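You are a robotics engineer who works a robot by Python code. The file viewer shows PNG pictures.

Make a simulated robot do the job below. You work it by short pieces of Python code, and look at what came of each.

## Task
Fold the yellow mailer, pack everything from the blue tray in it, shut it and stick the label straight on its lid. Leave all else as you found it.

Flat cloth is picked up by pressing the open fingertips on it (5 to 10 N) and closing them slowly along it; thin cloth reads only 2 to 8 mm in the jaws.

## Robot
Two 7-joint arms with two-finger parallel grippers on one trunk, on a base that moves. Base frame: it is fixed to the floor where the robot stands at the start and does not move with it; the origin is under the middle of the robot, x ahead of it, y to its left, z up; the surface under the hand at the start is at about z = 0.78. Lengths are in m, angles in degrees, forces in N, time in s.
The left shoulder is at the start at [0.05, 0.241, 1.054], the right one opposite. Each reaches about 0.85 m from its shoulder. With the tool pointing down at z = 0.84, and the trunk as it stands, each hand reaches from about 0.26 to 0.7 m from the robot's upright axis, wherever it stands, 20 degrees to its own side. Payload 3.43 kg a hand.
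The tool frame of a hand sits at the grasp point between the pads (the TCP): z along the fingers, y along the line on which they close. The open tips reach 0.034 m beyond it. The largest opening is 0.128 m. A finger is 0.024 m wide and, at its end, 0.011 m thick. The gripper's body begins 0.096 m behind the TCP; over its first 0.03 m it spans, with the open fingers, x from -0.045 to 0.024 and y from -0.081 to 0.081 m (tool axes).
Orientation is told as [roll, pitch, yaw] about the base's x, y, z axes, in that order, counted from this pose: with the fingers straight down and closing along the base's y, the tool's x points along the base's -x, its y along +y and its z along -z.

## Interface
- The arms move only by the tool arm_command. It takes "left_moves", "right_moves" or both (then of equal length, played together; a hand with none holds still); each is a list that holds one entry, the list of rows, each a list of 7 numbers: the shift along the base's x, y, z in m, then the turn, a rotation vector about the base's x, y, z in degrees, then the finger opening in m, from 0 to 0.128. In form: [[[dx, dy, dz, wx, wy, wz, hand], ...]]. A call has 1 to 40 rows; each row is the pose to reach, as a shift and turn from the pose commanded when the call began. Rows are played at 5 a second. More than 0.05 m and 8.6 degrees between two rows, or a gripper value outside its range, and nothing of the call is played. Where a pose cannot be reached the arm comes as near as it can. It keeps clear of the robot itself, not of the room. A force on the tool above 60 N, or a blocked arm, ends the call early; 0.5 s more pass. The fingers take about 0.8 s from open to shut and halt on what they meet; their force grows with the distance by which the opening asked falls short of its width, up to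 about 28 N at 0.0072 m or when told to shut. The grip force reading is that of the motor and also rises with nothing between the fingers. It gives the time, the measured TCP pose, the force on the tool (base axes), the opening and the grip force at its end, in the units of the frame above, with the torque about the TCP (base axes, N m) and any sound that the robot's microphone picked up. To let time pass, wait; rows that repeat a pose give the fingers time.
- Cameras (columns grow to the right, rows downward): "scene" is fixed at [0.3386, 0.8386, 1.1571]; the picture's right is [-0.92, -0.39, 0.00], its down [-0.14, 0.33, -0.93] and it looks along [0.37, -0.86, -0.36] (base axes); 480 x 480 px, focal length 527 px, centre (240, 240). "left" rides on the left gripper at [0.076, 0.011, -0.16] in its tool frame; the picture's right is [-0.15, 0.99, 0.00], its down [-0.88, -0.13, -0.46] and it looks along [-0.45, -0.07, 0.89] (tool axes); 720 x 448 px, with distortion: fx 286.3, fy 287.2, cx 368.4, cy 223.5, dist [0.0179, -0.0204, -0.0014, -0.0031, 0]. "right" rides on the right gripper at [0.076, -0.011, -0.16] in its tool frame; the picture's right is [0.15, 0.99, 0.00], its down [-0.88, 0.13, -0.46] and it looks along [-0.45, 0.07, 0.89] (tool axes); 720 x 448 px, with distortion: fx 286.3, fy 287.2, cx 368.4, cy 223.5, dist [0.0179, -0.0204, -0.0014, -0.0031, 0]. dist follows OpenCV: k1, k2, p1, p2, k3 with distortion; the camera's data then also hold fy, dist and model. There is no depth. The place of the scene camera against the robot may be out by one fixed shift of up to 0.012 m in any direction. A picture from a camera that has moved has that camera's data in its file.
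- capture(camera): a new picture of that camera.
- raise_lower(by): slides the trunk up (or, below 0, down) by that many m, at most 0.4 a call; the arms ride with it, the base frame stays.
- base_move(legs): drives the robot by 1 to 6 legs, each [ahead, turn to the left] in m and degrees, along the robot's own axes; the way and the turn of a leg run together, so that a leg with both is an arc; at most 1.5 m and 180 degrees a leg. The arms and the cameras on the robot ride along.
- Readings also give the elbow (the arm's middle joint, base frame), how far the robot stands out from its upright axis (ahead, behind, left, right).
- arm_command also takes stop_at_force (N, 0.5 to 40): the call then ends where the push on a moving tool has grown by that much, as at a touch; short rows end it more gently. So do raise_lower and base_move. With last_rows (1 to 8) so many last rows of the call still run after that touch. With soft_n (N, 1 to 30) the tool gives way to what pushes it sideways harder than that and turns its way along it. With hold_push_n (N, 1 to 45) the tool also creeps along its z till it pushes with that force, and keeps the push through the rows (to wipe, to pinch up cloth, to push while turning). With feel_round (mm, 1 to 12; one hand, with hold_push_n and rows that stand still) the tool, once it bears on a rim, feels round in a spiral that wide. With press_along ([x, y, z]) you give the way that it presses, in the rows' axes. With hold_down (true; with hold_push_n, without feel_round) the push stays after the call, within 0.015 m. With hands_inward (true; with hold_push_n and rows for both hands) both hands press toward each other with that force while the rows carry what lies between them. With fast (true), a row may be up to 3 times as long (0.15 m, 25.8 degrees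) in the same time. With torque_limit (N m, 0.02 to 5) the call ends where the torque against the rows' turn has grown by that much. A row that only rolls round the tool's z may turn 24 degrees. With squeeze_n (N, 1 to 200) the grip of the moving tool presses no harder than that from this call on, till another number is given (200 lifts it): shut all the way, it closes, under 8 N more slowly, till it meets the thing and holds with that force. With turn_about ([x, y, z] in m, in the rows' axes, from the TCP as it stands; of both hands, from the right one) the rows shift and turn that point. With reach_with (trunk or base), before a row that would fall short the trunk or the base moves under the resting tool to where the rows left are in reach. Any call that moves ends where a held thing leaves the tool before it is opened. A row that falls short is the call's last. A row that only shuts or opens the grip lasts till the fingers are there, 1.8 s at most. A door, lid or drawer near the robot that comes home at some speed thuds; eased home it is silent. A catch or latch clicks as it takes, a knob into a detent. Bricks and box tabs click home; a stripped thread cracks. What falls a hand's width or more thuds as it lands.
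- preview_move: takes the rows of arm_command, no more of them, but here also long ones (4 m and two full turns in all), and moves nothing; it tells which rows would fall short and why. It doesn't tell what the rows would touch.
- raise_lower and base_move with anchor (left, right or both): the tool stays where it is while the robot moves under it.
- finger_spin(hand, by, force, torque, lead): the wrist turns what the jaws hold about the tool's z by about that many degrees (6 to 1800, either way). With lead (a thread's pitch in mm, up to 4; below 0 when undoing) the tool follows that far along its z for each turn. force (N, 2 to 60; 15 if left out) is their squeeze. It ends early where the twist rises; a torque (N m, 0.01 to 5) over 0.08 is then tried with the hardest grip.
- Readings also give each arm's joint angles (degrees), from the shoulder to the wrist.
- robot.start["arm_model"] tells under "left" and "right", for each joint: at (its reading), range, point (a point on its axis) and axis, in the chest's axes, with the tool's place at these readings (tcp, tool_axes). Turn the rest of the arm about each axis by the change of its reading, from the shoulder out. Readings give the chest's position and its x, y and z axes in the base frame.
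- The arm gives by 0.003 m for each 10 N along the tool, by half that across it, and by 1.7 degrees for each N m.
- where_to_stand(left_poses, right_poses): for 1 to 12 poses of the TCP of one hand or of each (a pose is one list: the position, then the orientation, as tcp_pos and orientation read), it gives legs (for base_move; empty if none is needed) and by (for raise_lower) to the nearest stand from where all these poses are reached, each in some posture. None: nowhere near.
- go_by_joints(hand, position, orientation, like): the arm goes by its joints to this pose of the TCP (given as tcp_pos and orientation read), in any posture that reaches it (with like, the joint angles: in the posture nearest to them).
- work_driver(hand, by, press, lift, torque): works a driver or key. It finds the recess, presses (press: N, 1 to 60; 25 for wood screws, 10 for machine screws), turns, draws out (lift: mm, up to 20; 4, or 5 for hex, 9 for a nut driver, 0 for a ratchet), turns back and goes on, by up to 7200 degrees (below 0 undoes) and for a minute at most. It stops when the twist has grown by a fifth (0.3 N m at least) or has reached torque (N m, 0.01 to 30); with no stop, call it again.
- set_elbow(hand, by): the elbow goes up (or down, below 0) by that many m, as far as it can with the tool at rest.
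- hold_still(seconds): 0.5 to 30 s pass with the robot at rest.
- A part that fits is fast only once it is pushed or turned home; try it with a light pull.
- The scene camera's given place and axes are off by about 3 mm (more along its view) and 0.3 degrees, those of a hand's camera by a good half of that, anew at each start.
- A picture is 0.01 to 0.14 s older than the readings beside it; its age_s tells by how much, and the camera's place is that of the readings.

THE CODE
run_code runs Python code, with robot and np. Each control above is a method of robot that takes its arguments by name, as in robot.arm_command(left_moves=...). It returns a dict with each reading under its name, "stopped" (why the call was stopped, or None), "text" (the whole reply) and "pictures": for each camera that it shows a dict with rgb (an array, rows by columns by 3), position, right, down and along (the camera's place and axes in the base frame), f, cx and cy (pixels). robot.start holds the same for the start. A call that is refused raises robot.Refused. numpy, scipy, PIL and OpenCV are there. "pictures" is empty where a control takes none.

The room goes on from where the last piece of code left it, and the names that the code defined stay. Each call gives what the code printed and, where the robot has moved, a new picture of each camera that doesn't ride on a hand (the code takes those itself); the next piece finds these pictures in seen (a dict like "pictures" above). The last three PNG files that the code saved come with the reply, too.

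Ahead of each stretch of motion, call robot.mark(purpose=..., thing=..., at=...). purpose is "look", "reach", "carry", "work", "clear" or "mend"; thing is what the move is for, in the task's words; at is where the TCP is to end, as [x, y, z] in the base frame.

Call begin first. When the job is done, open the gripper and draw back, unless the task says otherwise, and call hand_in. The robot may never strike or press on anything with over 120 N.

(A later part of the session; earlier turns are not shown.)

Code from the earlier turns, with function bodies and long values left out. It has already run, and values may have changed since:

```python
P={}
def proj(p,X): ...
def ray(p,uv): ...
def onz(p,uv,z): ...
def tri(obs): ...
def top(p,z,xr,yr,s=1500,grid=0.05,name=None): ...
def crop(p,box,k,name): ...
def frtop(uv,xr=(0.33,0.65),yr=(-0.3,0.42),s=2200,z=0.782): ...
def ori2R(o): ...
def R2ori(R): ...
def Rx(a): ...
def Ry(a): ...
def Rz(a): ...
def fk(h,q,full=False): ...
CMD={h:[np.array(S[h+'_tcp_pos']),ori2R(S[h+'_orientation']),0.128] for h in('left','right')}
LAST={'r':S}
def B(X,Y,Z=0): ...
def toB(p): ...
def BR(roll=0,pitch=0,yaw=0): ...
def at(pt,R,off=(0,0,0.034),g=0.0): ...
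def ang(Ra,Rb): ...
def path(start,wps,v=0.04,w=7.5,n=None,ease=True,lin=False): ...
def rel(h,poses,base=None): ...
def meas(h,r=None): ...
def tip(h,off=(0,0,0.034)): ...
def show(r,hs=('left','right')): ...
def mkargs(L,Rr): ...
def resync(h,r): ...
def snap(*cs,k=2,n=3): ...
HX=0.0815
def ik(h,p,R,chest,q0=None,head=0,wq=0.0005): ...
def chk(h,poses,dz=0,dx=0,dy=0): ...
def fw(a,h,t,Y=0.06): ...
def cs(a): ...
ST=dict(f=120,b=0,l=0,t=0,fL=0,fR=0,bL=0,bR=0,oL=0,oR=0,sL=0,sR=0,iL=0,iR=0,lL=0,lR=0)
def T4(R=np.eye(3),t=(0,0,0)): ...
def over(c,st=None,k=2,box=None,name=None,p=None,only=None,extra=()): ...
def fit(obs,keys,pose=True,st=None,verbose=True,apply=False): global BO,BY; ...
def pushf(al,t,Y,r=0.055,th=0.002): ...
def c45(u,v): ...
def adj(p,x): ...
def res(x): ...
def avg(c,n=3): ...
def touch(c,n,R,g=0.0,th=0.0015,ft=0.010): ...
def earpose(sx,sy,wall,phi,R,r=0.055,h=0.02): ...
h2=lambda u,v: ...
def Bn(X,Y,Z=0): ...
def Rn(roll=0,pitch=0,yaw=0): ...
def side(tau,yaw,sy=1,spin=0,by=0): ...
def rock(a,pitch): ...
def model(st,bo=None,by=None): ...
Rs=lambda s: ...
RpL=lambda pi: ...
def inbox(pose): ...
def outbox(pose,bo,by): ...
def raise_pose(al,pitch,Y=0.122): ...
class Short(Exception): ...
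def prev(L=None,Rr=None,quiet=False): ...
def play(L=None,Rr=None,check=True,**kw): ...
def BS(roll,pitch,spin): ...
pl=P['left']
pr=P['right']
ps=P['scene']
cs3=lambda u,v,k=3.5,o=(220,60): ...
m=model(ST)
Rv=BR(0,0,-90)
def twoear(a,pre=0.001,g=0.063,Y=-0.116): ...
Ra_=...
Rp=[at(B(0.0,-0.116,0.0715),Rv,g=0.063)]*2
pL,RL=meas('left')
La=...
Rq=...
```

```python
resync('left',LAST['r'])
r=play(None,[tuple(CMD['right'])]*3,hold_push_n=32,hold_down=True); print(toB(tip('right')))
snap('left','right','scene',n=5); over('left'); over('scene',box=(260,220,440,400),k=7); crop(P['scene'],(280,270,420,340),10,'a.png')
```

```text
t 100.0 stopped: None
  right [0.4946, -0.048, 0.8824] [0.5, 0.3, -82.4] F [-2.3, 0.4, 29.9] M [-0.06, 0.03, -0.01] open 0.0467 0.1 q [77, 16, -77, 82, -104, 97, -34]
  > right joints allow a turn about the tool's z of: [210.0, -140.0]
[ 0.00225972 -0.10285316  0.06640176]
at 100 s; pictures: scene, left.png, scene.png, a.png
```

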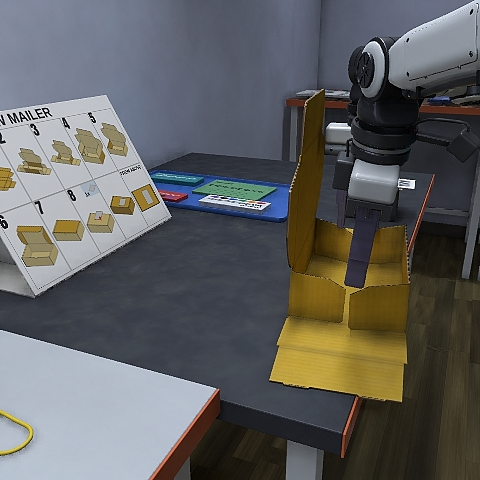

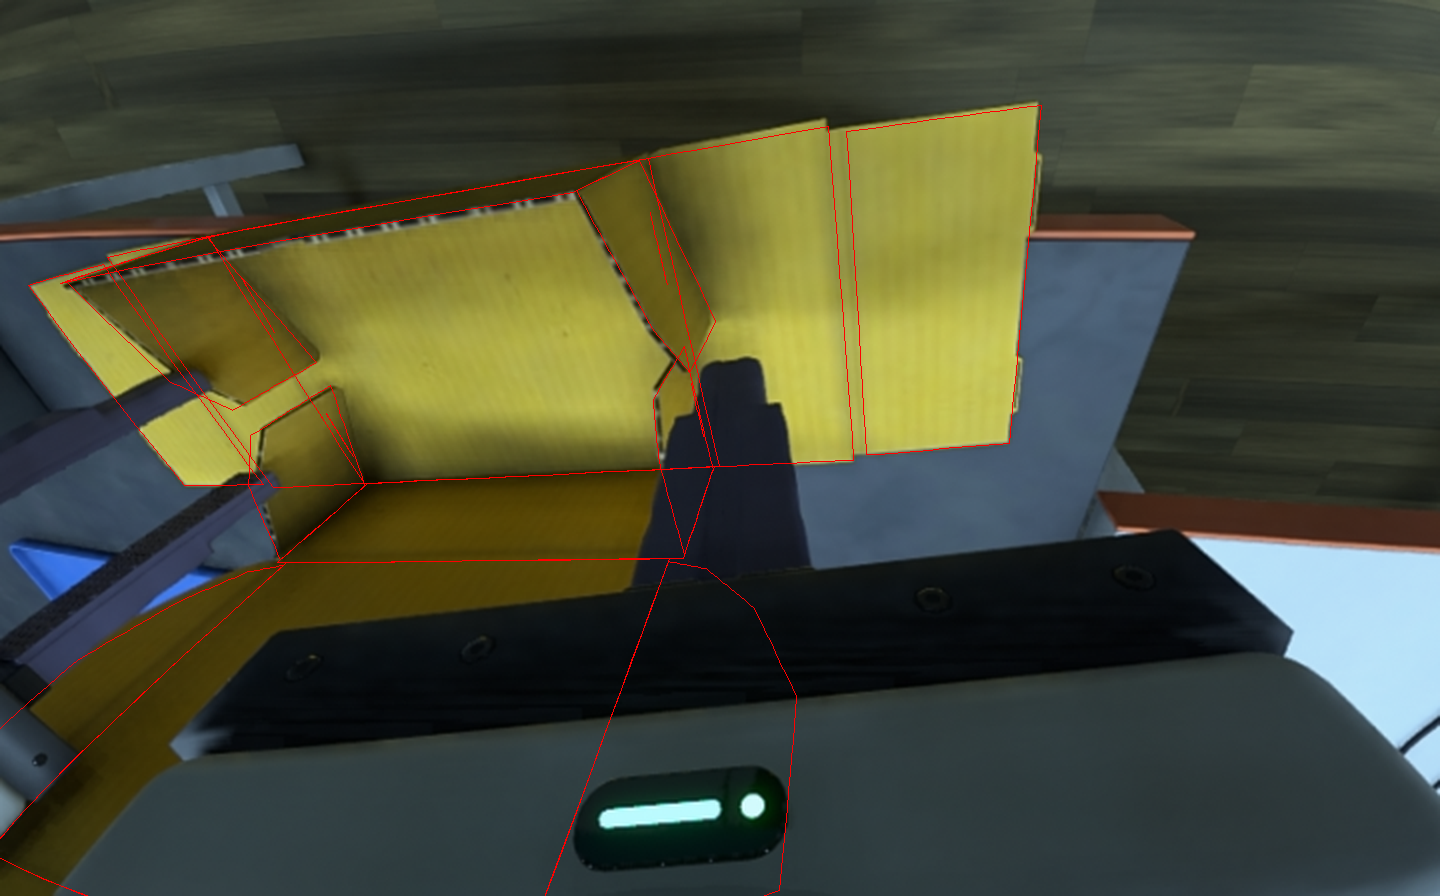

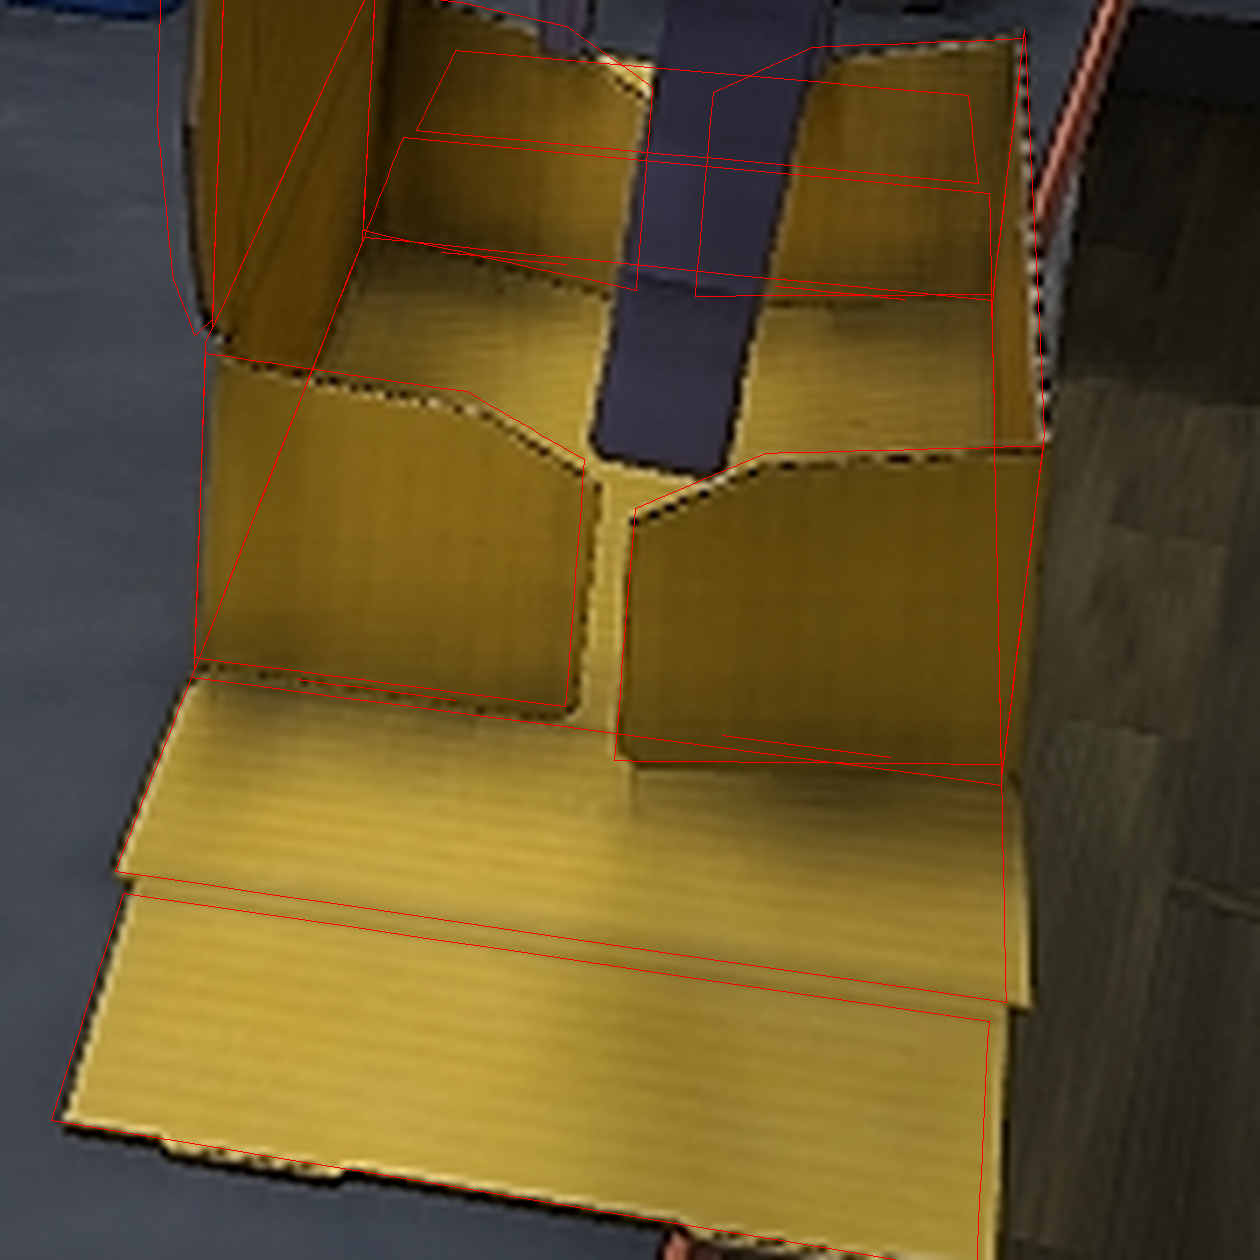

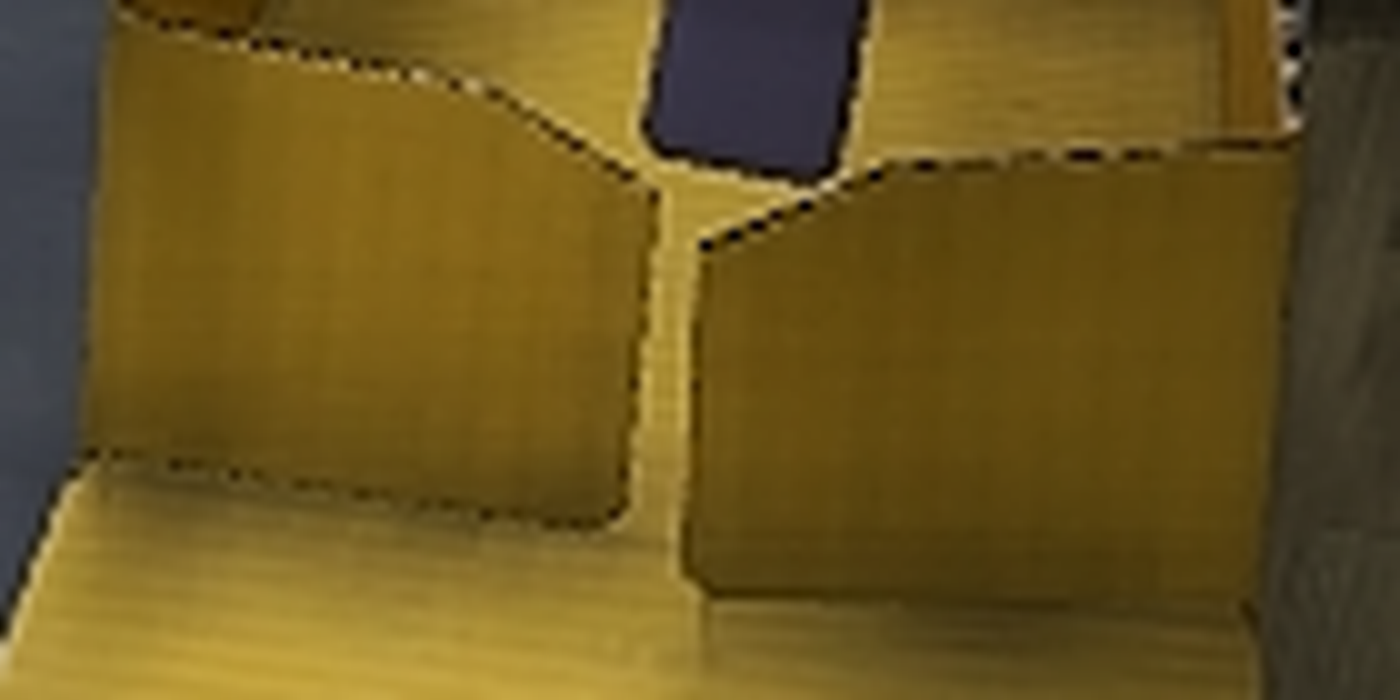

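```python
resync('right',LAST['r']); pR,RR=meas('right')
Rq=[at(B(0.0012,-0.1035,0.066),Rv,g=0.057)]*3
La=path(CMD['left'],[earpose(-1,1,88,66,BR(-11,-4,0),0.055,0.045)+(0.025,)]+[earpose(-1,1,88,ph,BR(ro,pi,0),0.055,h_)+(0.018,) for ph,ro,pi,h_ in((80,-12,-3,0.028),(105,-13,-2,0.025),(130,-14,-1,0.025),(155,-13,0,0.025))])
Lb=path(La[-1],[earpose(-1,1,88,ph,BR(-12,1,0),0.055,0.025) for ph in(164,173)],v=0.005,ease=False)
if prev(La+Lb):
    robot.mark(purpose="work",thing="hold the yellow mailer's walls upright by the right ears",at=Rq[-1][0].round(3).tolist())
    r=play(None,Rq); r=play(None,[tuple(CMD['right'])]*2,hold_push_n=30,hold_down=True); print(toB(tip('right')))
    robot.mark(purpose="work",thing="fold the yellow mailer's left front ear in",at=Lb[-1][0].round(3).tolist())
    r=play(La); r=play(Lb,stop_at_force=3); show(r,['right'])
    snap('left','right','scene'); ST.update(f=88,b=88,fL=168); over('left'); over('right'); over('scene',box=(220,60,480,420),k=3.5)
```

```text
13 rows: every row is in reach
t 100.6 stopped: None
  right [0.4945, -0.0469, 0.8858] [0.1, 0.0, -82.3] F [-0.1, 3.3, 18.7] M [0.1, -0.1, -0.01] open 0.0549 0.1 q [78, 16, -77, 82, -103, 98, -34]
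  > right joints allow a turn about the tool's z of: [210.0, -140.0]
  ! right off the aim by [0.0006 0.0017 0.0038] 0.1
t 101.3 stopped: None
  right [0.4938, -0.0462, 0.8851] [0.4, 0.1, -82.4] F [0.4, 2.1, 29.6] M [-0.02, -0.09, -0.07] open 0.0543 0.1 q [77, 16, -77, 82, -104, 97, -34]
  > right joints allow a turn about the tool's z of: [210.0, -140.0]
[ 0.00164634 -0.10108155  0.06910088]
t 104.2 stopped: None
  left [0.4221, 0.135, 0.8417] [-13.1, -0.5, 7.9] F [0.1, 0.4, -0.7] M [-0.01, 0.0, -0.04] open 0.0 21.7 q [99, 43, -116, 111, -87, 57, -107]
  > left joints allow a turn about the tool's z of: [60.0, -290.0]
t 105.3 stopped: None
  left [0.4092, 0.1231, 0.8407] [-12.0, 0.3, 8.0] F [2.0, 1.6, 0.3] M [0.09, -0.05, 0.02] open 0.0 21.8 q [99, 41, -116, 113, -88, 58, -102]
  > left joints allow a turn about the tool's z of: [70.0, -280.0]
t 105.3 stopped: None
  right [0.4943, -0.0461, 0.8853] [0.5, 0.0, -82.3] F [-0.3, 3.6, 30.4] M [0.02, -0.12, -0.05] open 0.0538 0.1 q [77, 16, -77, 82, -104, 97, -34]
  > left joints allow a turn about the tool's z of: [70.0, -280.0]
at 105 s; pictures: scene, left.png, right.png, scene.png
```

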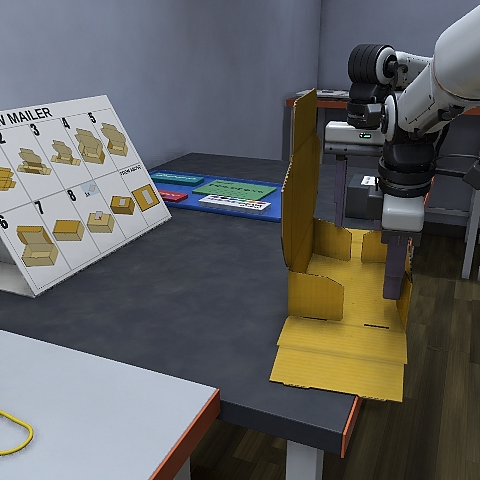

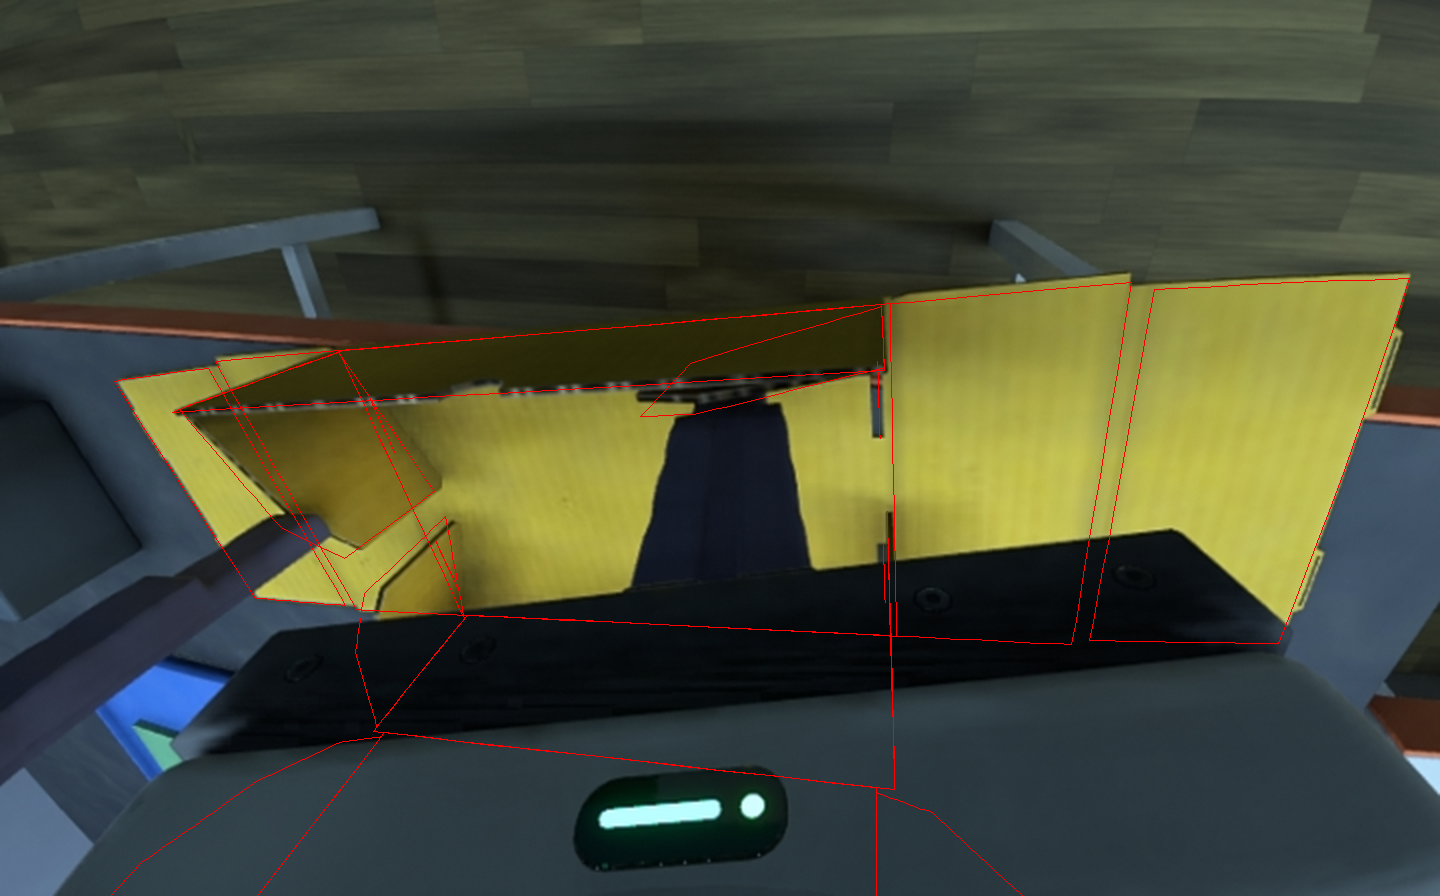

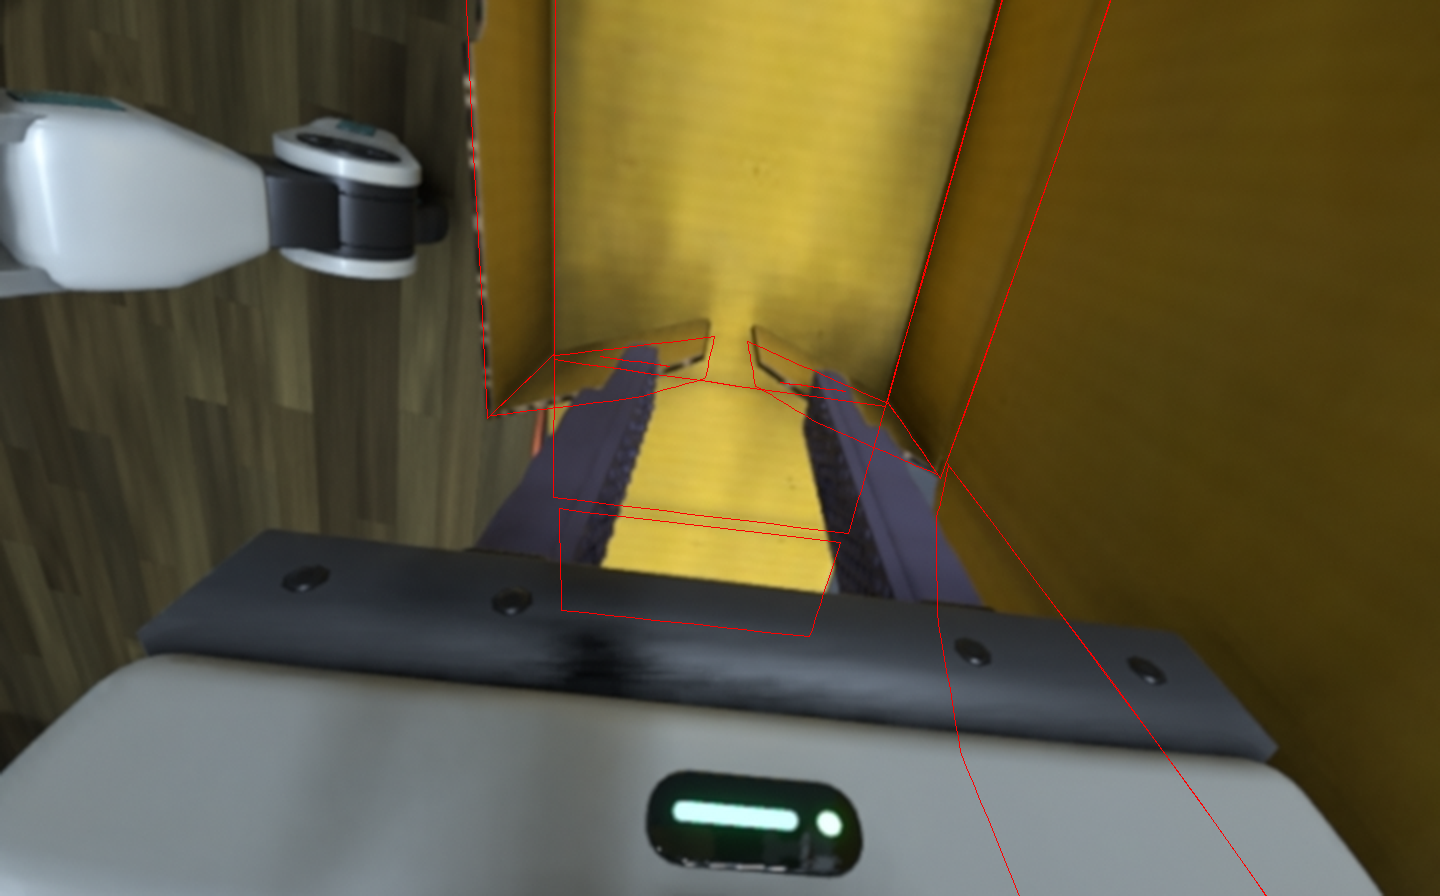

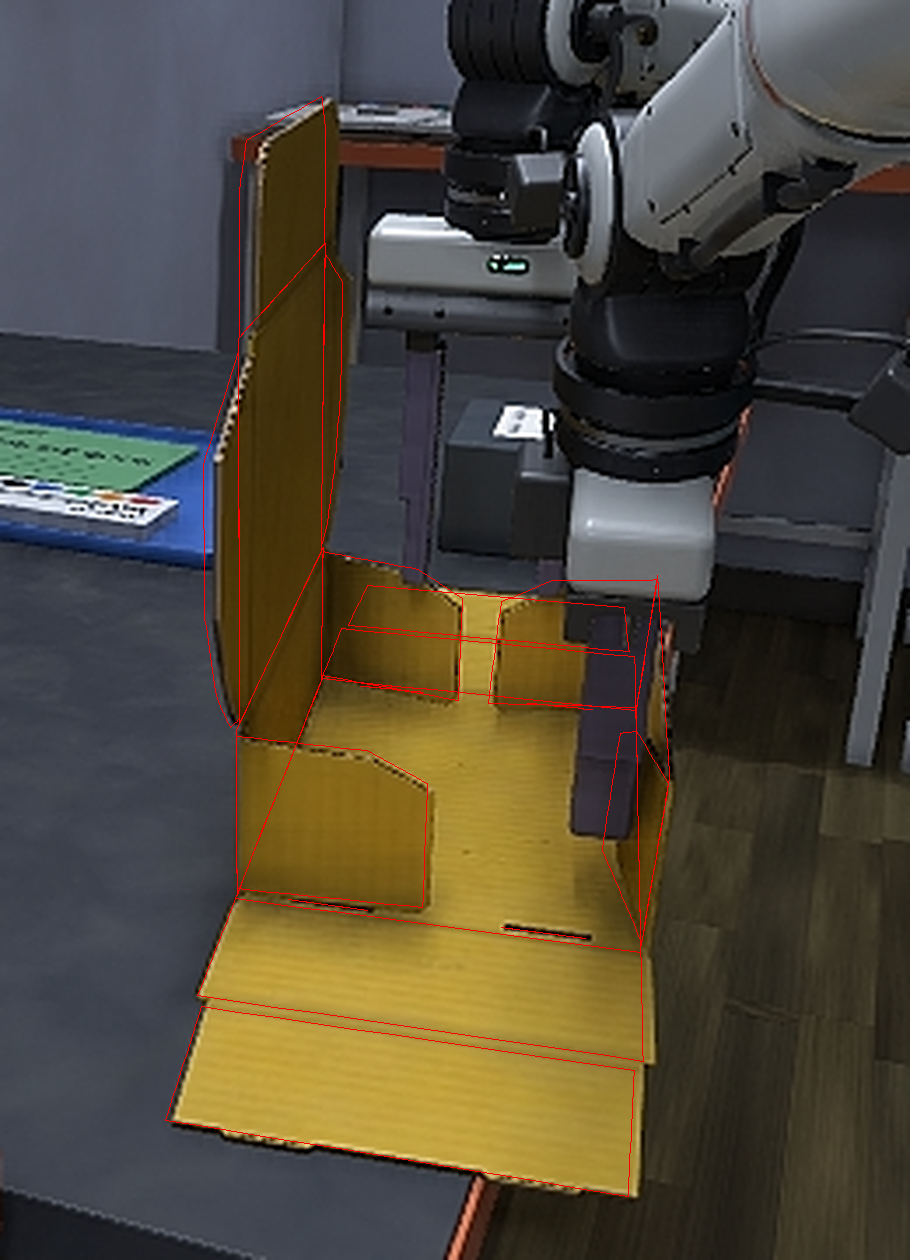

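```python
HY=0.1245
def sp(sy,u,z,tau,g,X,edge='back',pitch=0):
    """leading (inner) finger's tip edge at (u,z) in the side wall's plane; u outward from the hinge"""
    R=BS(-sy*tau,pitch,0); off=(0,-sy*(g/2+(0.0095 if edge=='back' else 0)),0.034)
    return at(B(X,sy*(HY+u),z),R,off,g)
def entry(sy,X0,tau=43):
    d=np.array([np.sin(np.radians(tau)),np.cos(np.radians(tau))])
    return [sp(sy,0.176,0.022,tau-4,0,X0)+(0.03,),sp(sy,0.163,-0.008,tau,0,X0)+(0.018,),sp(sy,0.141,-0.028,tau,0,X0)+(0.014,)]
def lift(sy,X0,tau=43,end=88,gend=0.075):
    d=np.array([np.sin(np.radians(tau)),np.cos(np.radians(tau))]); W=[]
    for th in(4,14,25,36,47):
        s_=0.027-0.004*th/47; c=0.159*cs(th)-0.002*np.array([-cs(th)[1],cs(th)[0]])-s_*d
        W.append(sp(sy,c[0],c[1],tau,0,X0+(0-X0)*max(0,th-14)/(88-14))+(0.018,))
    for th in(58,69,79,end):
        f_=(th-47)/(88-47); c=(0.136-0.002*f_)*cs(th)-0.001*np.array([-cs(th)[1],cs(th)[0]])
        W.append(sp(sy,c[0],c[1],tau-6*f_,gend*f_,X0+(0-X0)*(th-14)/(88-14))+(0.018,))
    return W
W=[earpose(-1,1,88,ph,BR(ro,0,0),r_,h_)+(0.03,) for ph,ro,r_,h_ in((145,-13,0.056,0.026),(112,-16,0.057,0.028),(80,-20,0.058,0.032))]+[at(B(-0.045,0.22,0.04),BS(-31,0,0))+(0.04,)]+entry(1,-0.056)
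La=path(CMD['left'],W); Lb=path(La[-1],lift(1,-0.056))
if prev(La+Lb):
    robot.mark(purpose="reach",thing="yellow mailer, under its left side panel",at=La[-1][0].round(3).tolist())
    r=play(La)
    snap('left','scene'); ST.update(f=88,b=89.3,fL=90,fR=111,bR=111); over('left'); over('scene',box=(220,60,480,420),k=3.5)
```

```text
27 rows: left hand would fall short: row 11, 12, 13 (row 11: joint 7 at its end (1 is at the shoulder); short by 0.006 m and 1.0 degrees; another posture of the arm reaches the last pose; with reach_with the robot looks for a place from which the rows are in reach)
at 105 s; pictures: scene
```

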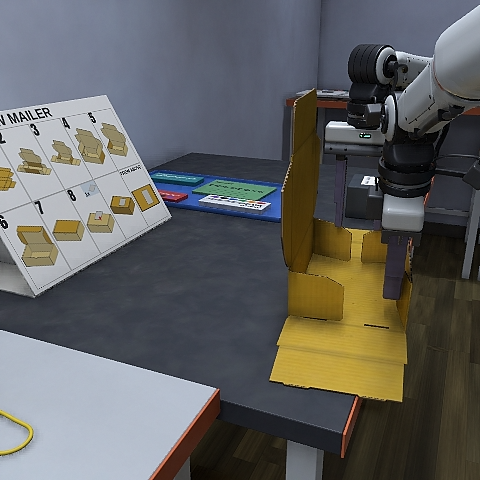

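```python
def entry(sy,X0,tau=43,pi=-11):
    return [sp(sy,0.176,0.022,tau-4,0,X0,pitch=pi)+(0.03,),sp(sy,0.163,-0.008,tau,0,X0,pitch=pi)+(0.018,),sp(sy,0.141,-0.028,tau,0,X0,pitch=pi)+(0.014,)]
def lift(sy,X0,tau=43,end=88,gend=0.075,pi=-11,pe=-4):
    d=np.array([np.sin(np.radians(tau)),np.cos(np.radians(tau))]); W=[]
    for th in(4,14,25,36,47):
        s_=0.027-0.004*th/47; c=0.159*cs(th)-0.002*np.array([-cs(th)[1],cs(th)[0]])-s_*d
        W.append(sp(sy,c[0],c[1],tau,0,X0+(0-X0)*max(0,th-14)/(88-14),pitch=pi)+(0.018,))
    for th in(58,69,79,end):
        f_=(th-47)/(88-47); c=(0.136-0.002*f_)*cs(th)-0.001*np.array([-cs(th)[1],cs(th)[0]])
        W.append(sp(sy,c[0],c[1],tau-6*f_,gend*f_,X0+(0-X0)*(th-14)/(88-14),pitch=pi+(pe-pi)*f_)+(0.018,))
    return W
W=[earpose(-1,1,88,ph,BR(ro,pi,0),r_,h_)+(0.03,) for ph,ro,pi,r_,h_ in((145,-13,0,0.056,0.026),(112,-16,-1,0.057,0.028),(80,-20,-3,0.058,0.032))]+[at(B(-0.045,0.22,0.04),BS(-31,-7,0))+(0.04,)]+entry(1,-0.055)
La=path(CMD['left'],W); Lb=path(La[-1],lift(1,-0.055))
if prev(La+Lb):
    robot.mark(purpose="reach",thing="yellow mailer, under its left side panel",at=La[-1][0].round(3).tolist())
    r=play(La)
    snap('left','scene'); ST.update(f=88,b=89.3,fL=90,fR=111,bR=111); over('left'); over('scene',box=(220,60,480,420),k=3.5)
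```

```text
27 rows: left hand would fall short: row 9, 10, 11, 12, 13, 14, 15, 16, 17 (row 9: joint 7 at its end (1 is at the shoulder); short by 0.006 m and 1.0 degrees; another posture of the arm reaches the last pose; with reach_with the robot looks for a place from which the rows are in reach)
at 105 s; pictures: scene
```

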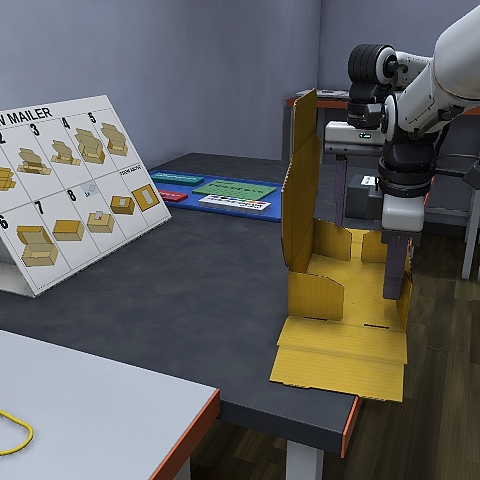

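```python
def sp(sy,u,z,tau,g,X,edge='back',pitch=0,spin=0):
    R=BS(-sy*tau,pitch,sy*spin); off=(0,-sy*(g/2+(0.0095*cs(spin)[0]+0.012*abs(cs(spin)[1]) if edge=='back' else 0)),0.034)
    return at(B(X,sy*(HY+u),z),R,off,g)
def entry(sy,X0,tau=43,pi=0,spn=0):
    return [sp(sy,0.176,0.022,tau-4,0,X0,pitch=pi,spin=spn)+(0.03,),sp(sy,0.163,-0.008,tau,0,X0,pitch=pi,spin=spn)+(0.018,),sp(sy,0.141,-0.028,tau,0,X0,pitch=pi,spin=spn)+(0.014,)]
def lift(sy,X0,tau=43,end=88,gend=0.075,pi=0,pe=0,spn=0):
    d=np.array([np.sin(np.radians(tau)),np.cos(np.radians(tau))]); W=[]
    for th in(4,14,25,36,47):
        s_=0.027-0.004*th/47; c=0.159*cs(th)-0.002*np.array([-cs(th)[1],cs(th)[0]])-s_*d
        W.append(sp(sy,c[0],c[1],tau,0,X0+(0-X0)*max(0,th-14)/(88-14),pitch=pi,spin=spn)+(0.018,))
    for th in(58,69,79,end):
        f_=(th-47)/(88-47); c=(0.136-0.002*f_)*cs(th)-0.001*np.array([-cs(th)[1],cs(th)[0]])
        W.append(sp(sy,c[0],c[1],tau-8*f_,gend*f_,X0+(0-X0)*(th-14)/(88-14),pitch=pi+(pe-pi)*f_,spin=spn*(1-f_))+(0.018,))
    return W
for spn,pi in((10,0),(16,0),(10,4)):
    W=[earpose(-1,1,88,ph,BR(ro,0,0),r_,h_)+(0.03,) for ph,ro,r_,h_ in((145,-13,0.056,0.026),(112,-16,0.057,0.028),(80,-20,0.058,0.032))]+[at(B(-0.045,0.22,0.04),BS(-31,pi/2,spn/2))+(0.04,)]+entry(1,-0.057,42,pi,spn)
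    La=path(CMD['left'],W); Lb=path(La[-1],lift(1,-0.057,42,pi=pi,spn=spn)); print(spn,pi); prev(La+Lb)
chk('left',[La[-1],Lb[4],Lb[8],Lb[-1]])
```

```text
10 0
28 rows: every row is in reach
16 0
28 rows: every row is in reach
10 4
28 rows: every row is in reach
    [0.382 0.34  0.772] [-41.  11.  15.] [  15   71  -34   90  -65   68 -166] err 0.000 0.0 elbow [0.09 0.53 1.04]
    [0.392 0.33  0.844] [-41.  11.  15.] [  20   76  -32   97  -62   72 -157] err 0.000 0.0 elbow [0.09 0.54 1.07]
    [0.414 0.297 0.898] [-41.  11.  15.] [  30   72  -31  100  -66   77 -146] err 0.000 0.0 elbow [0.12 0.53 1.06]
    [0.454 0.24  0.918] [-34.   0.   8.] [  45   59  -38  103  -82   83 -140] err 0.000 0.0 elbow [0.18 0.5  1.04]
at 105 s; pictures: scene
```

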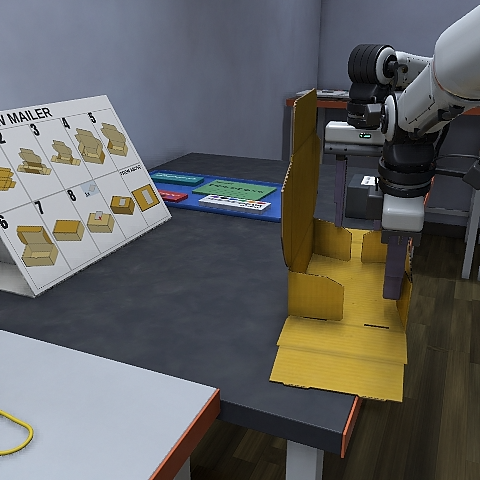

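```python
spn,pi=10,0
W=[earpose(-1,1,88,ph,BR(ro,0,0),r_,h_)+(0.03,) for ph,ro,r_,h_ in((145,-13,0.056,0.026),(112,-16,0.057,0.028),(80,-20,0.058,0.032))]+[at(B(-0.045,0.22,0.04),BS(-31,pi/2,spn/2))+(0.04,)]+entry(1,-0.057,42,pi,spn)
La=path(CMD['left'],W); Lb=path(La[-1],lift(1,-0.057,42,pi=pi,spn=spn))
robot.mark(purpose="reach",thing="yellow mailer, under its left side panel",at=La[-1][0].round(3).tolist())
r=play(La)
snap('left','scene'); ST.update(f=88,b=89.3,fL=90,fR=111,bR=111); over('left'); over('scene',box=(220,60,480,420),k=3.5)
```

```text
t 110.5 stopped: None
  left [0.3807, 0.3399, 0.7713] [-41.7, 6.8, 15.1] F [0.2, 0.6, 0.2] M [0.04, 0.02, -0.01] open 0.0 21.6 q [-3, 58, -3, 93, -81, 79, -164]
  > left joints allow a turn about the tool's z of: [0.0, -340.0]
at 110 s; pictures: scene, left.png, scene.png
```

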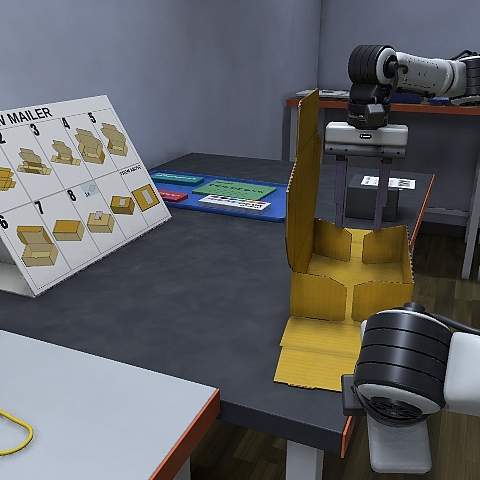

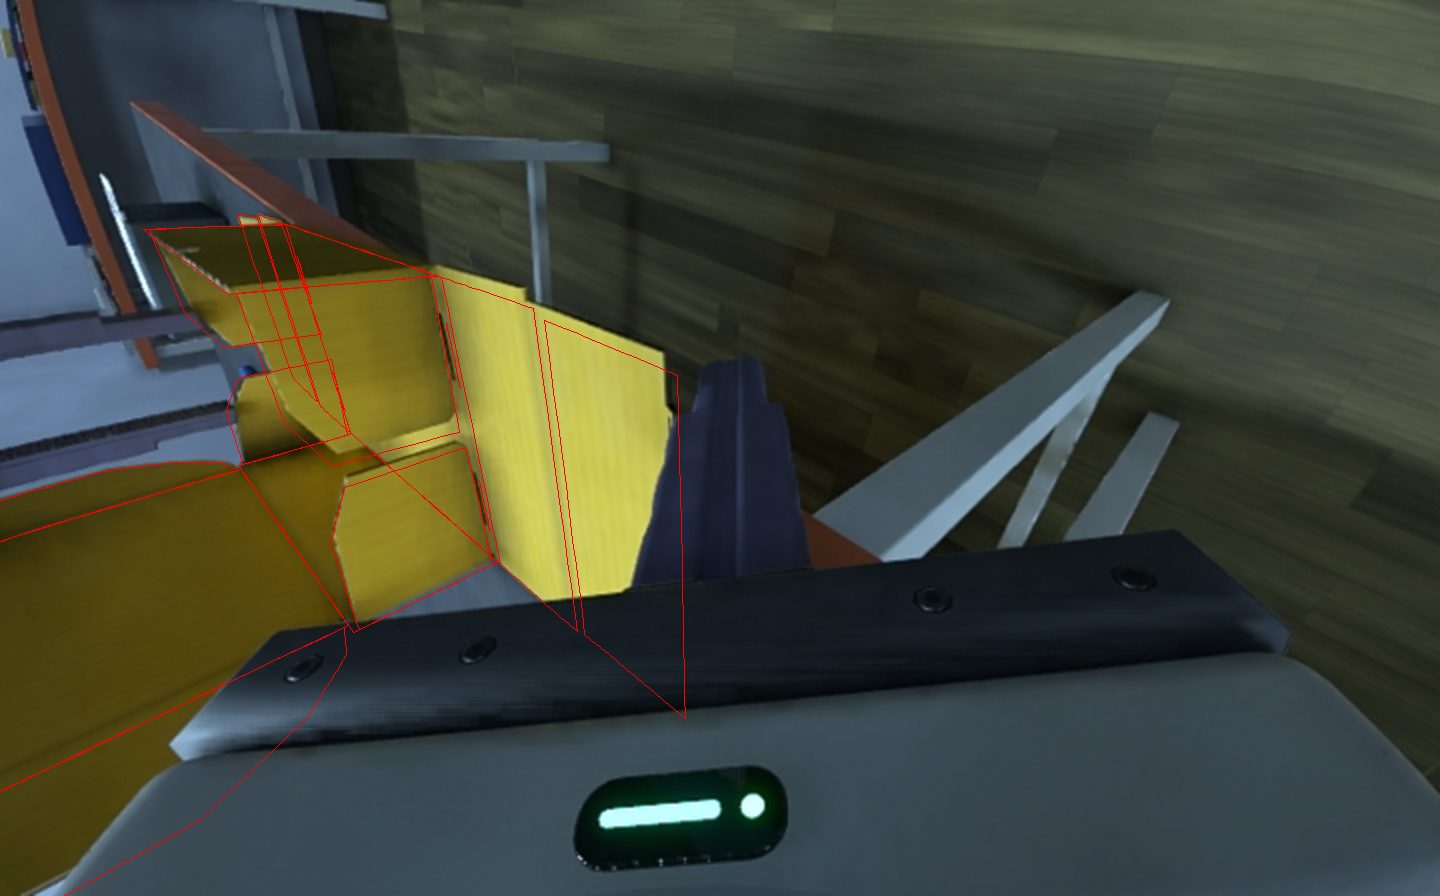

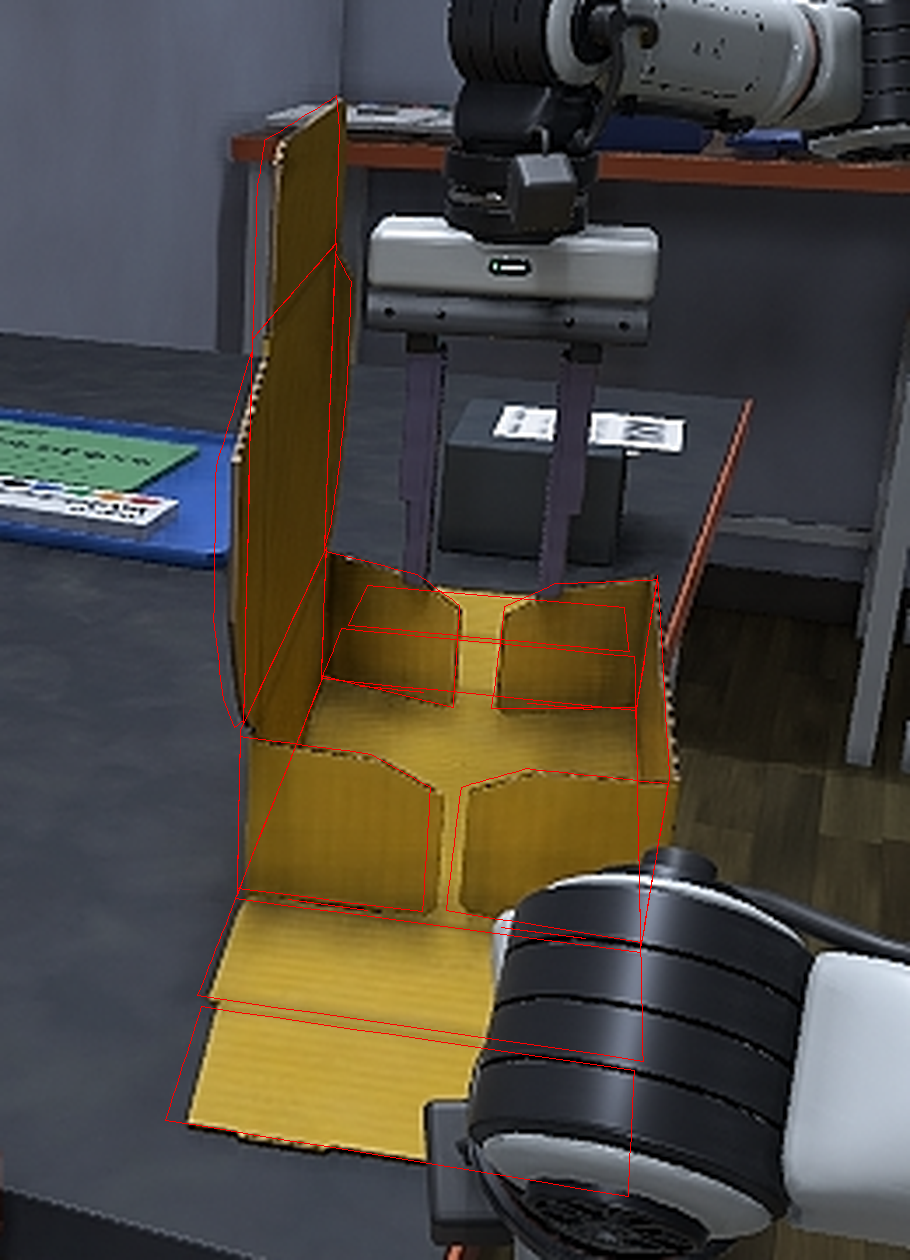

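```python
pl=P['left'];ps=P['scene']
fit([(ps,'iL',2,cs3(188,1122)),(ps,'b',2,cs3(249,738)),(ps,'f',2,cs3(678,779)),(ps,'f',3,cs3(659,578)),(ps,'b',3,cs3(327,551)),(ps,'fL',2,cs3(468,790)),(ps,'bL',2,cs3(441,795)),(ps,'t',3,cs3(279,147)),(pl,'iL',3,(663,353)),(pl,'fL',2,(333,454)),(pl,'bL',2,(346,479)),(pl,'f',2,(230,288))],['f','b','fL','bL','oL'],apply=True)
print(toB(tip('left')),toB(tip('right')))
Lb=path(CMD['left'],lift(1,-0.053,42,pi=0,spn=10))
robot.mark(purpose="work",thing="fold the yellow mailer's left side wall up",at=Lb[-1][0].round(3).tolist())
r=play(Lb); show(r,['right'])
snap('left','right','scene'); ST.update(oL=88); over('left'); over('scene',box=(220,60,480,420),k=3.5)
```

```text
{'f': np.float64(90.0), 'b': np.float64(89.6), 'fL': np.float64(96.4), 'bL': np.float64(90.1), 'oL': np.float64(2.6)} [0.4756 0.0578 0.782 ] 8.85 res [-0. -3.  2.  0. -0.  2. -3. -1. -1.  0.  2. -0.  2. -0.  0. -2.  2.  1.
  1.  0. -1.  1. -3. -0.]
[-0.05093685  0.27056165 -0.03590712] [ 0.00217167 -0.10353111  0.06780129]
t 113.6 stopped: None
  left [0.4456, 0.244, 0.9186] [-34.0, -0.2, 8.6] F [0.0, -0.1, 1.0] M [0.01, 0.03, -0.03] open 0.0749 0.0 q [34, 54, -21, 106, -89, 92, -138]
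  > left joints allow a turn about the tool's z of: [30.0, -310.0]
t 113.6 stopped: None
  right [0.4935, -0.0443, 0.8837] [0.4, 0.3, -82.2] F [-1.1, 4.9, 29.4] M [0.08, -0.1, -0.03] open 0.0541 0.1 q [77, 16, -76, 82, -104, 98, -34]
  > left joints allow a turn about the tool's z of: [30.0, -310.0]
at 114 s; pictures: scene, right.png, left.png, scene.png
```

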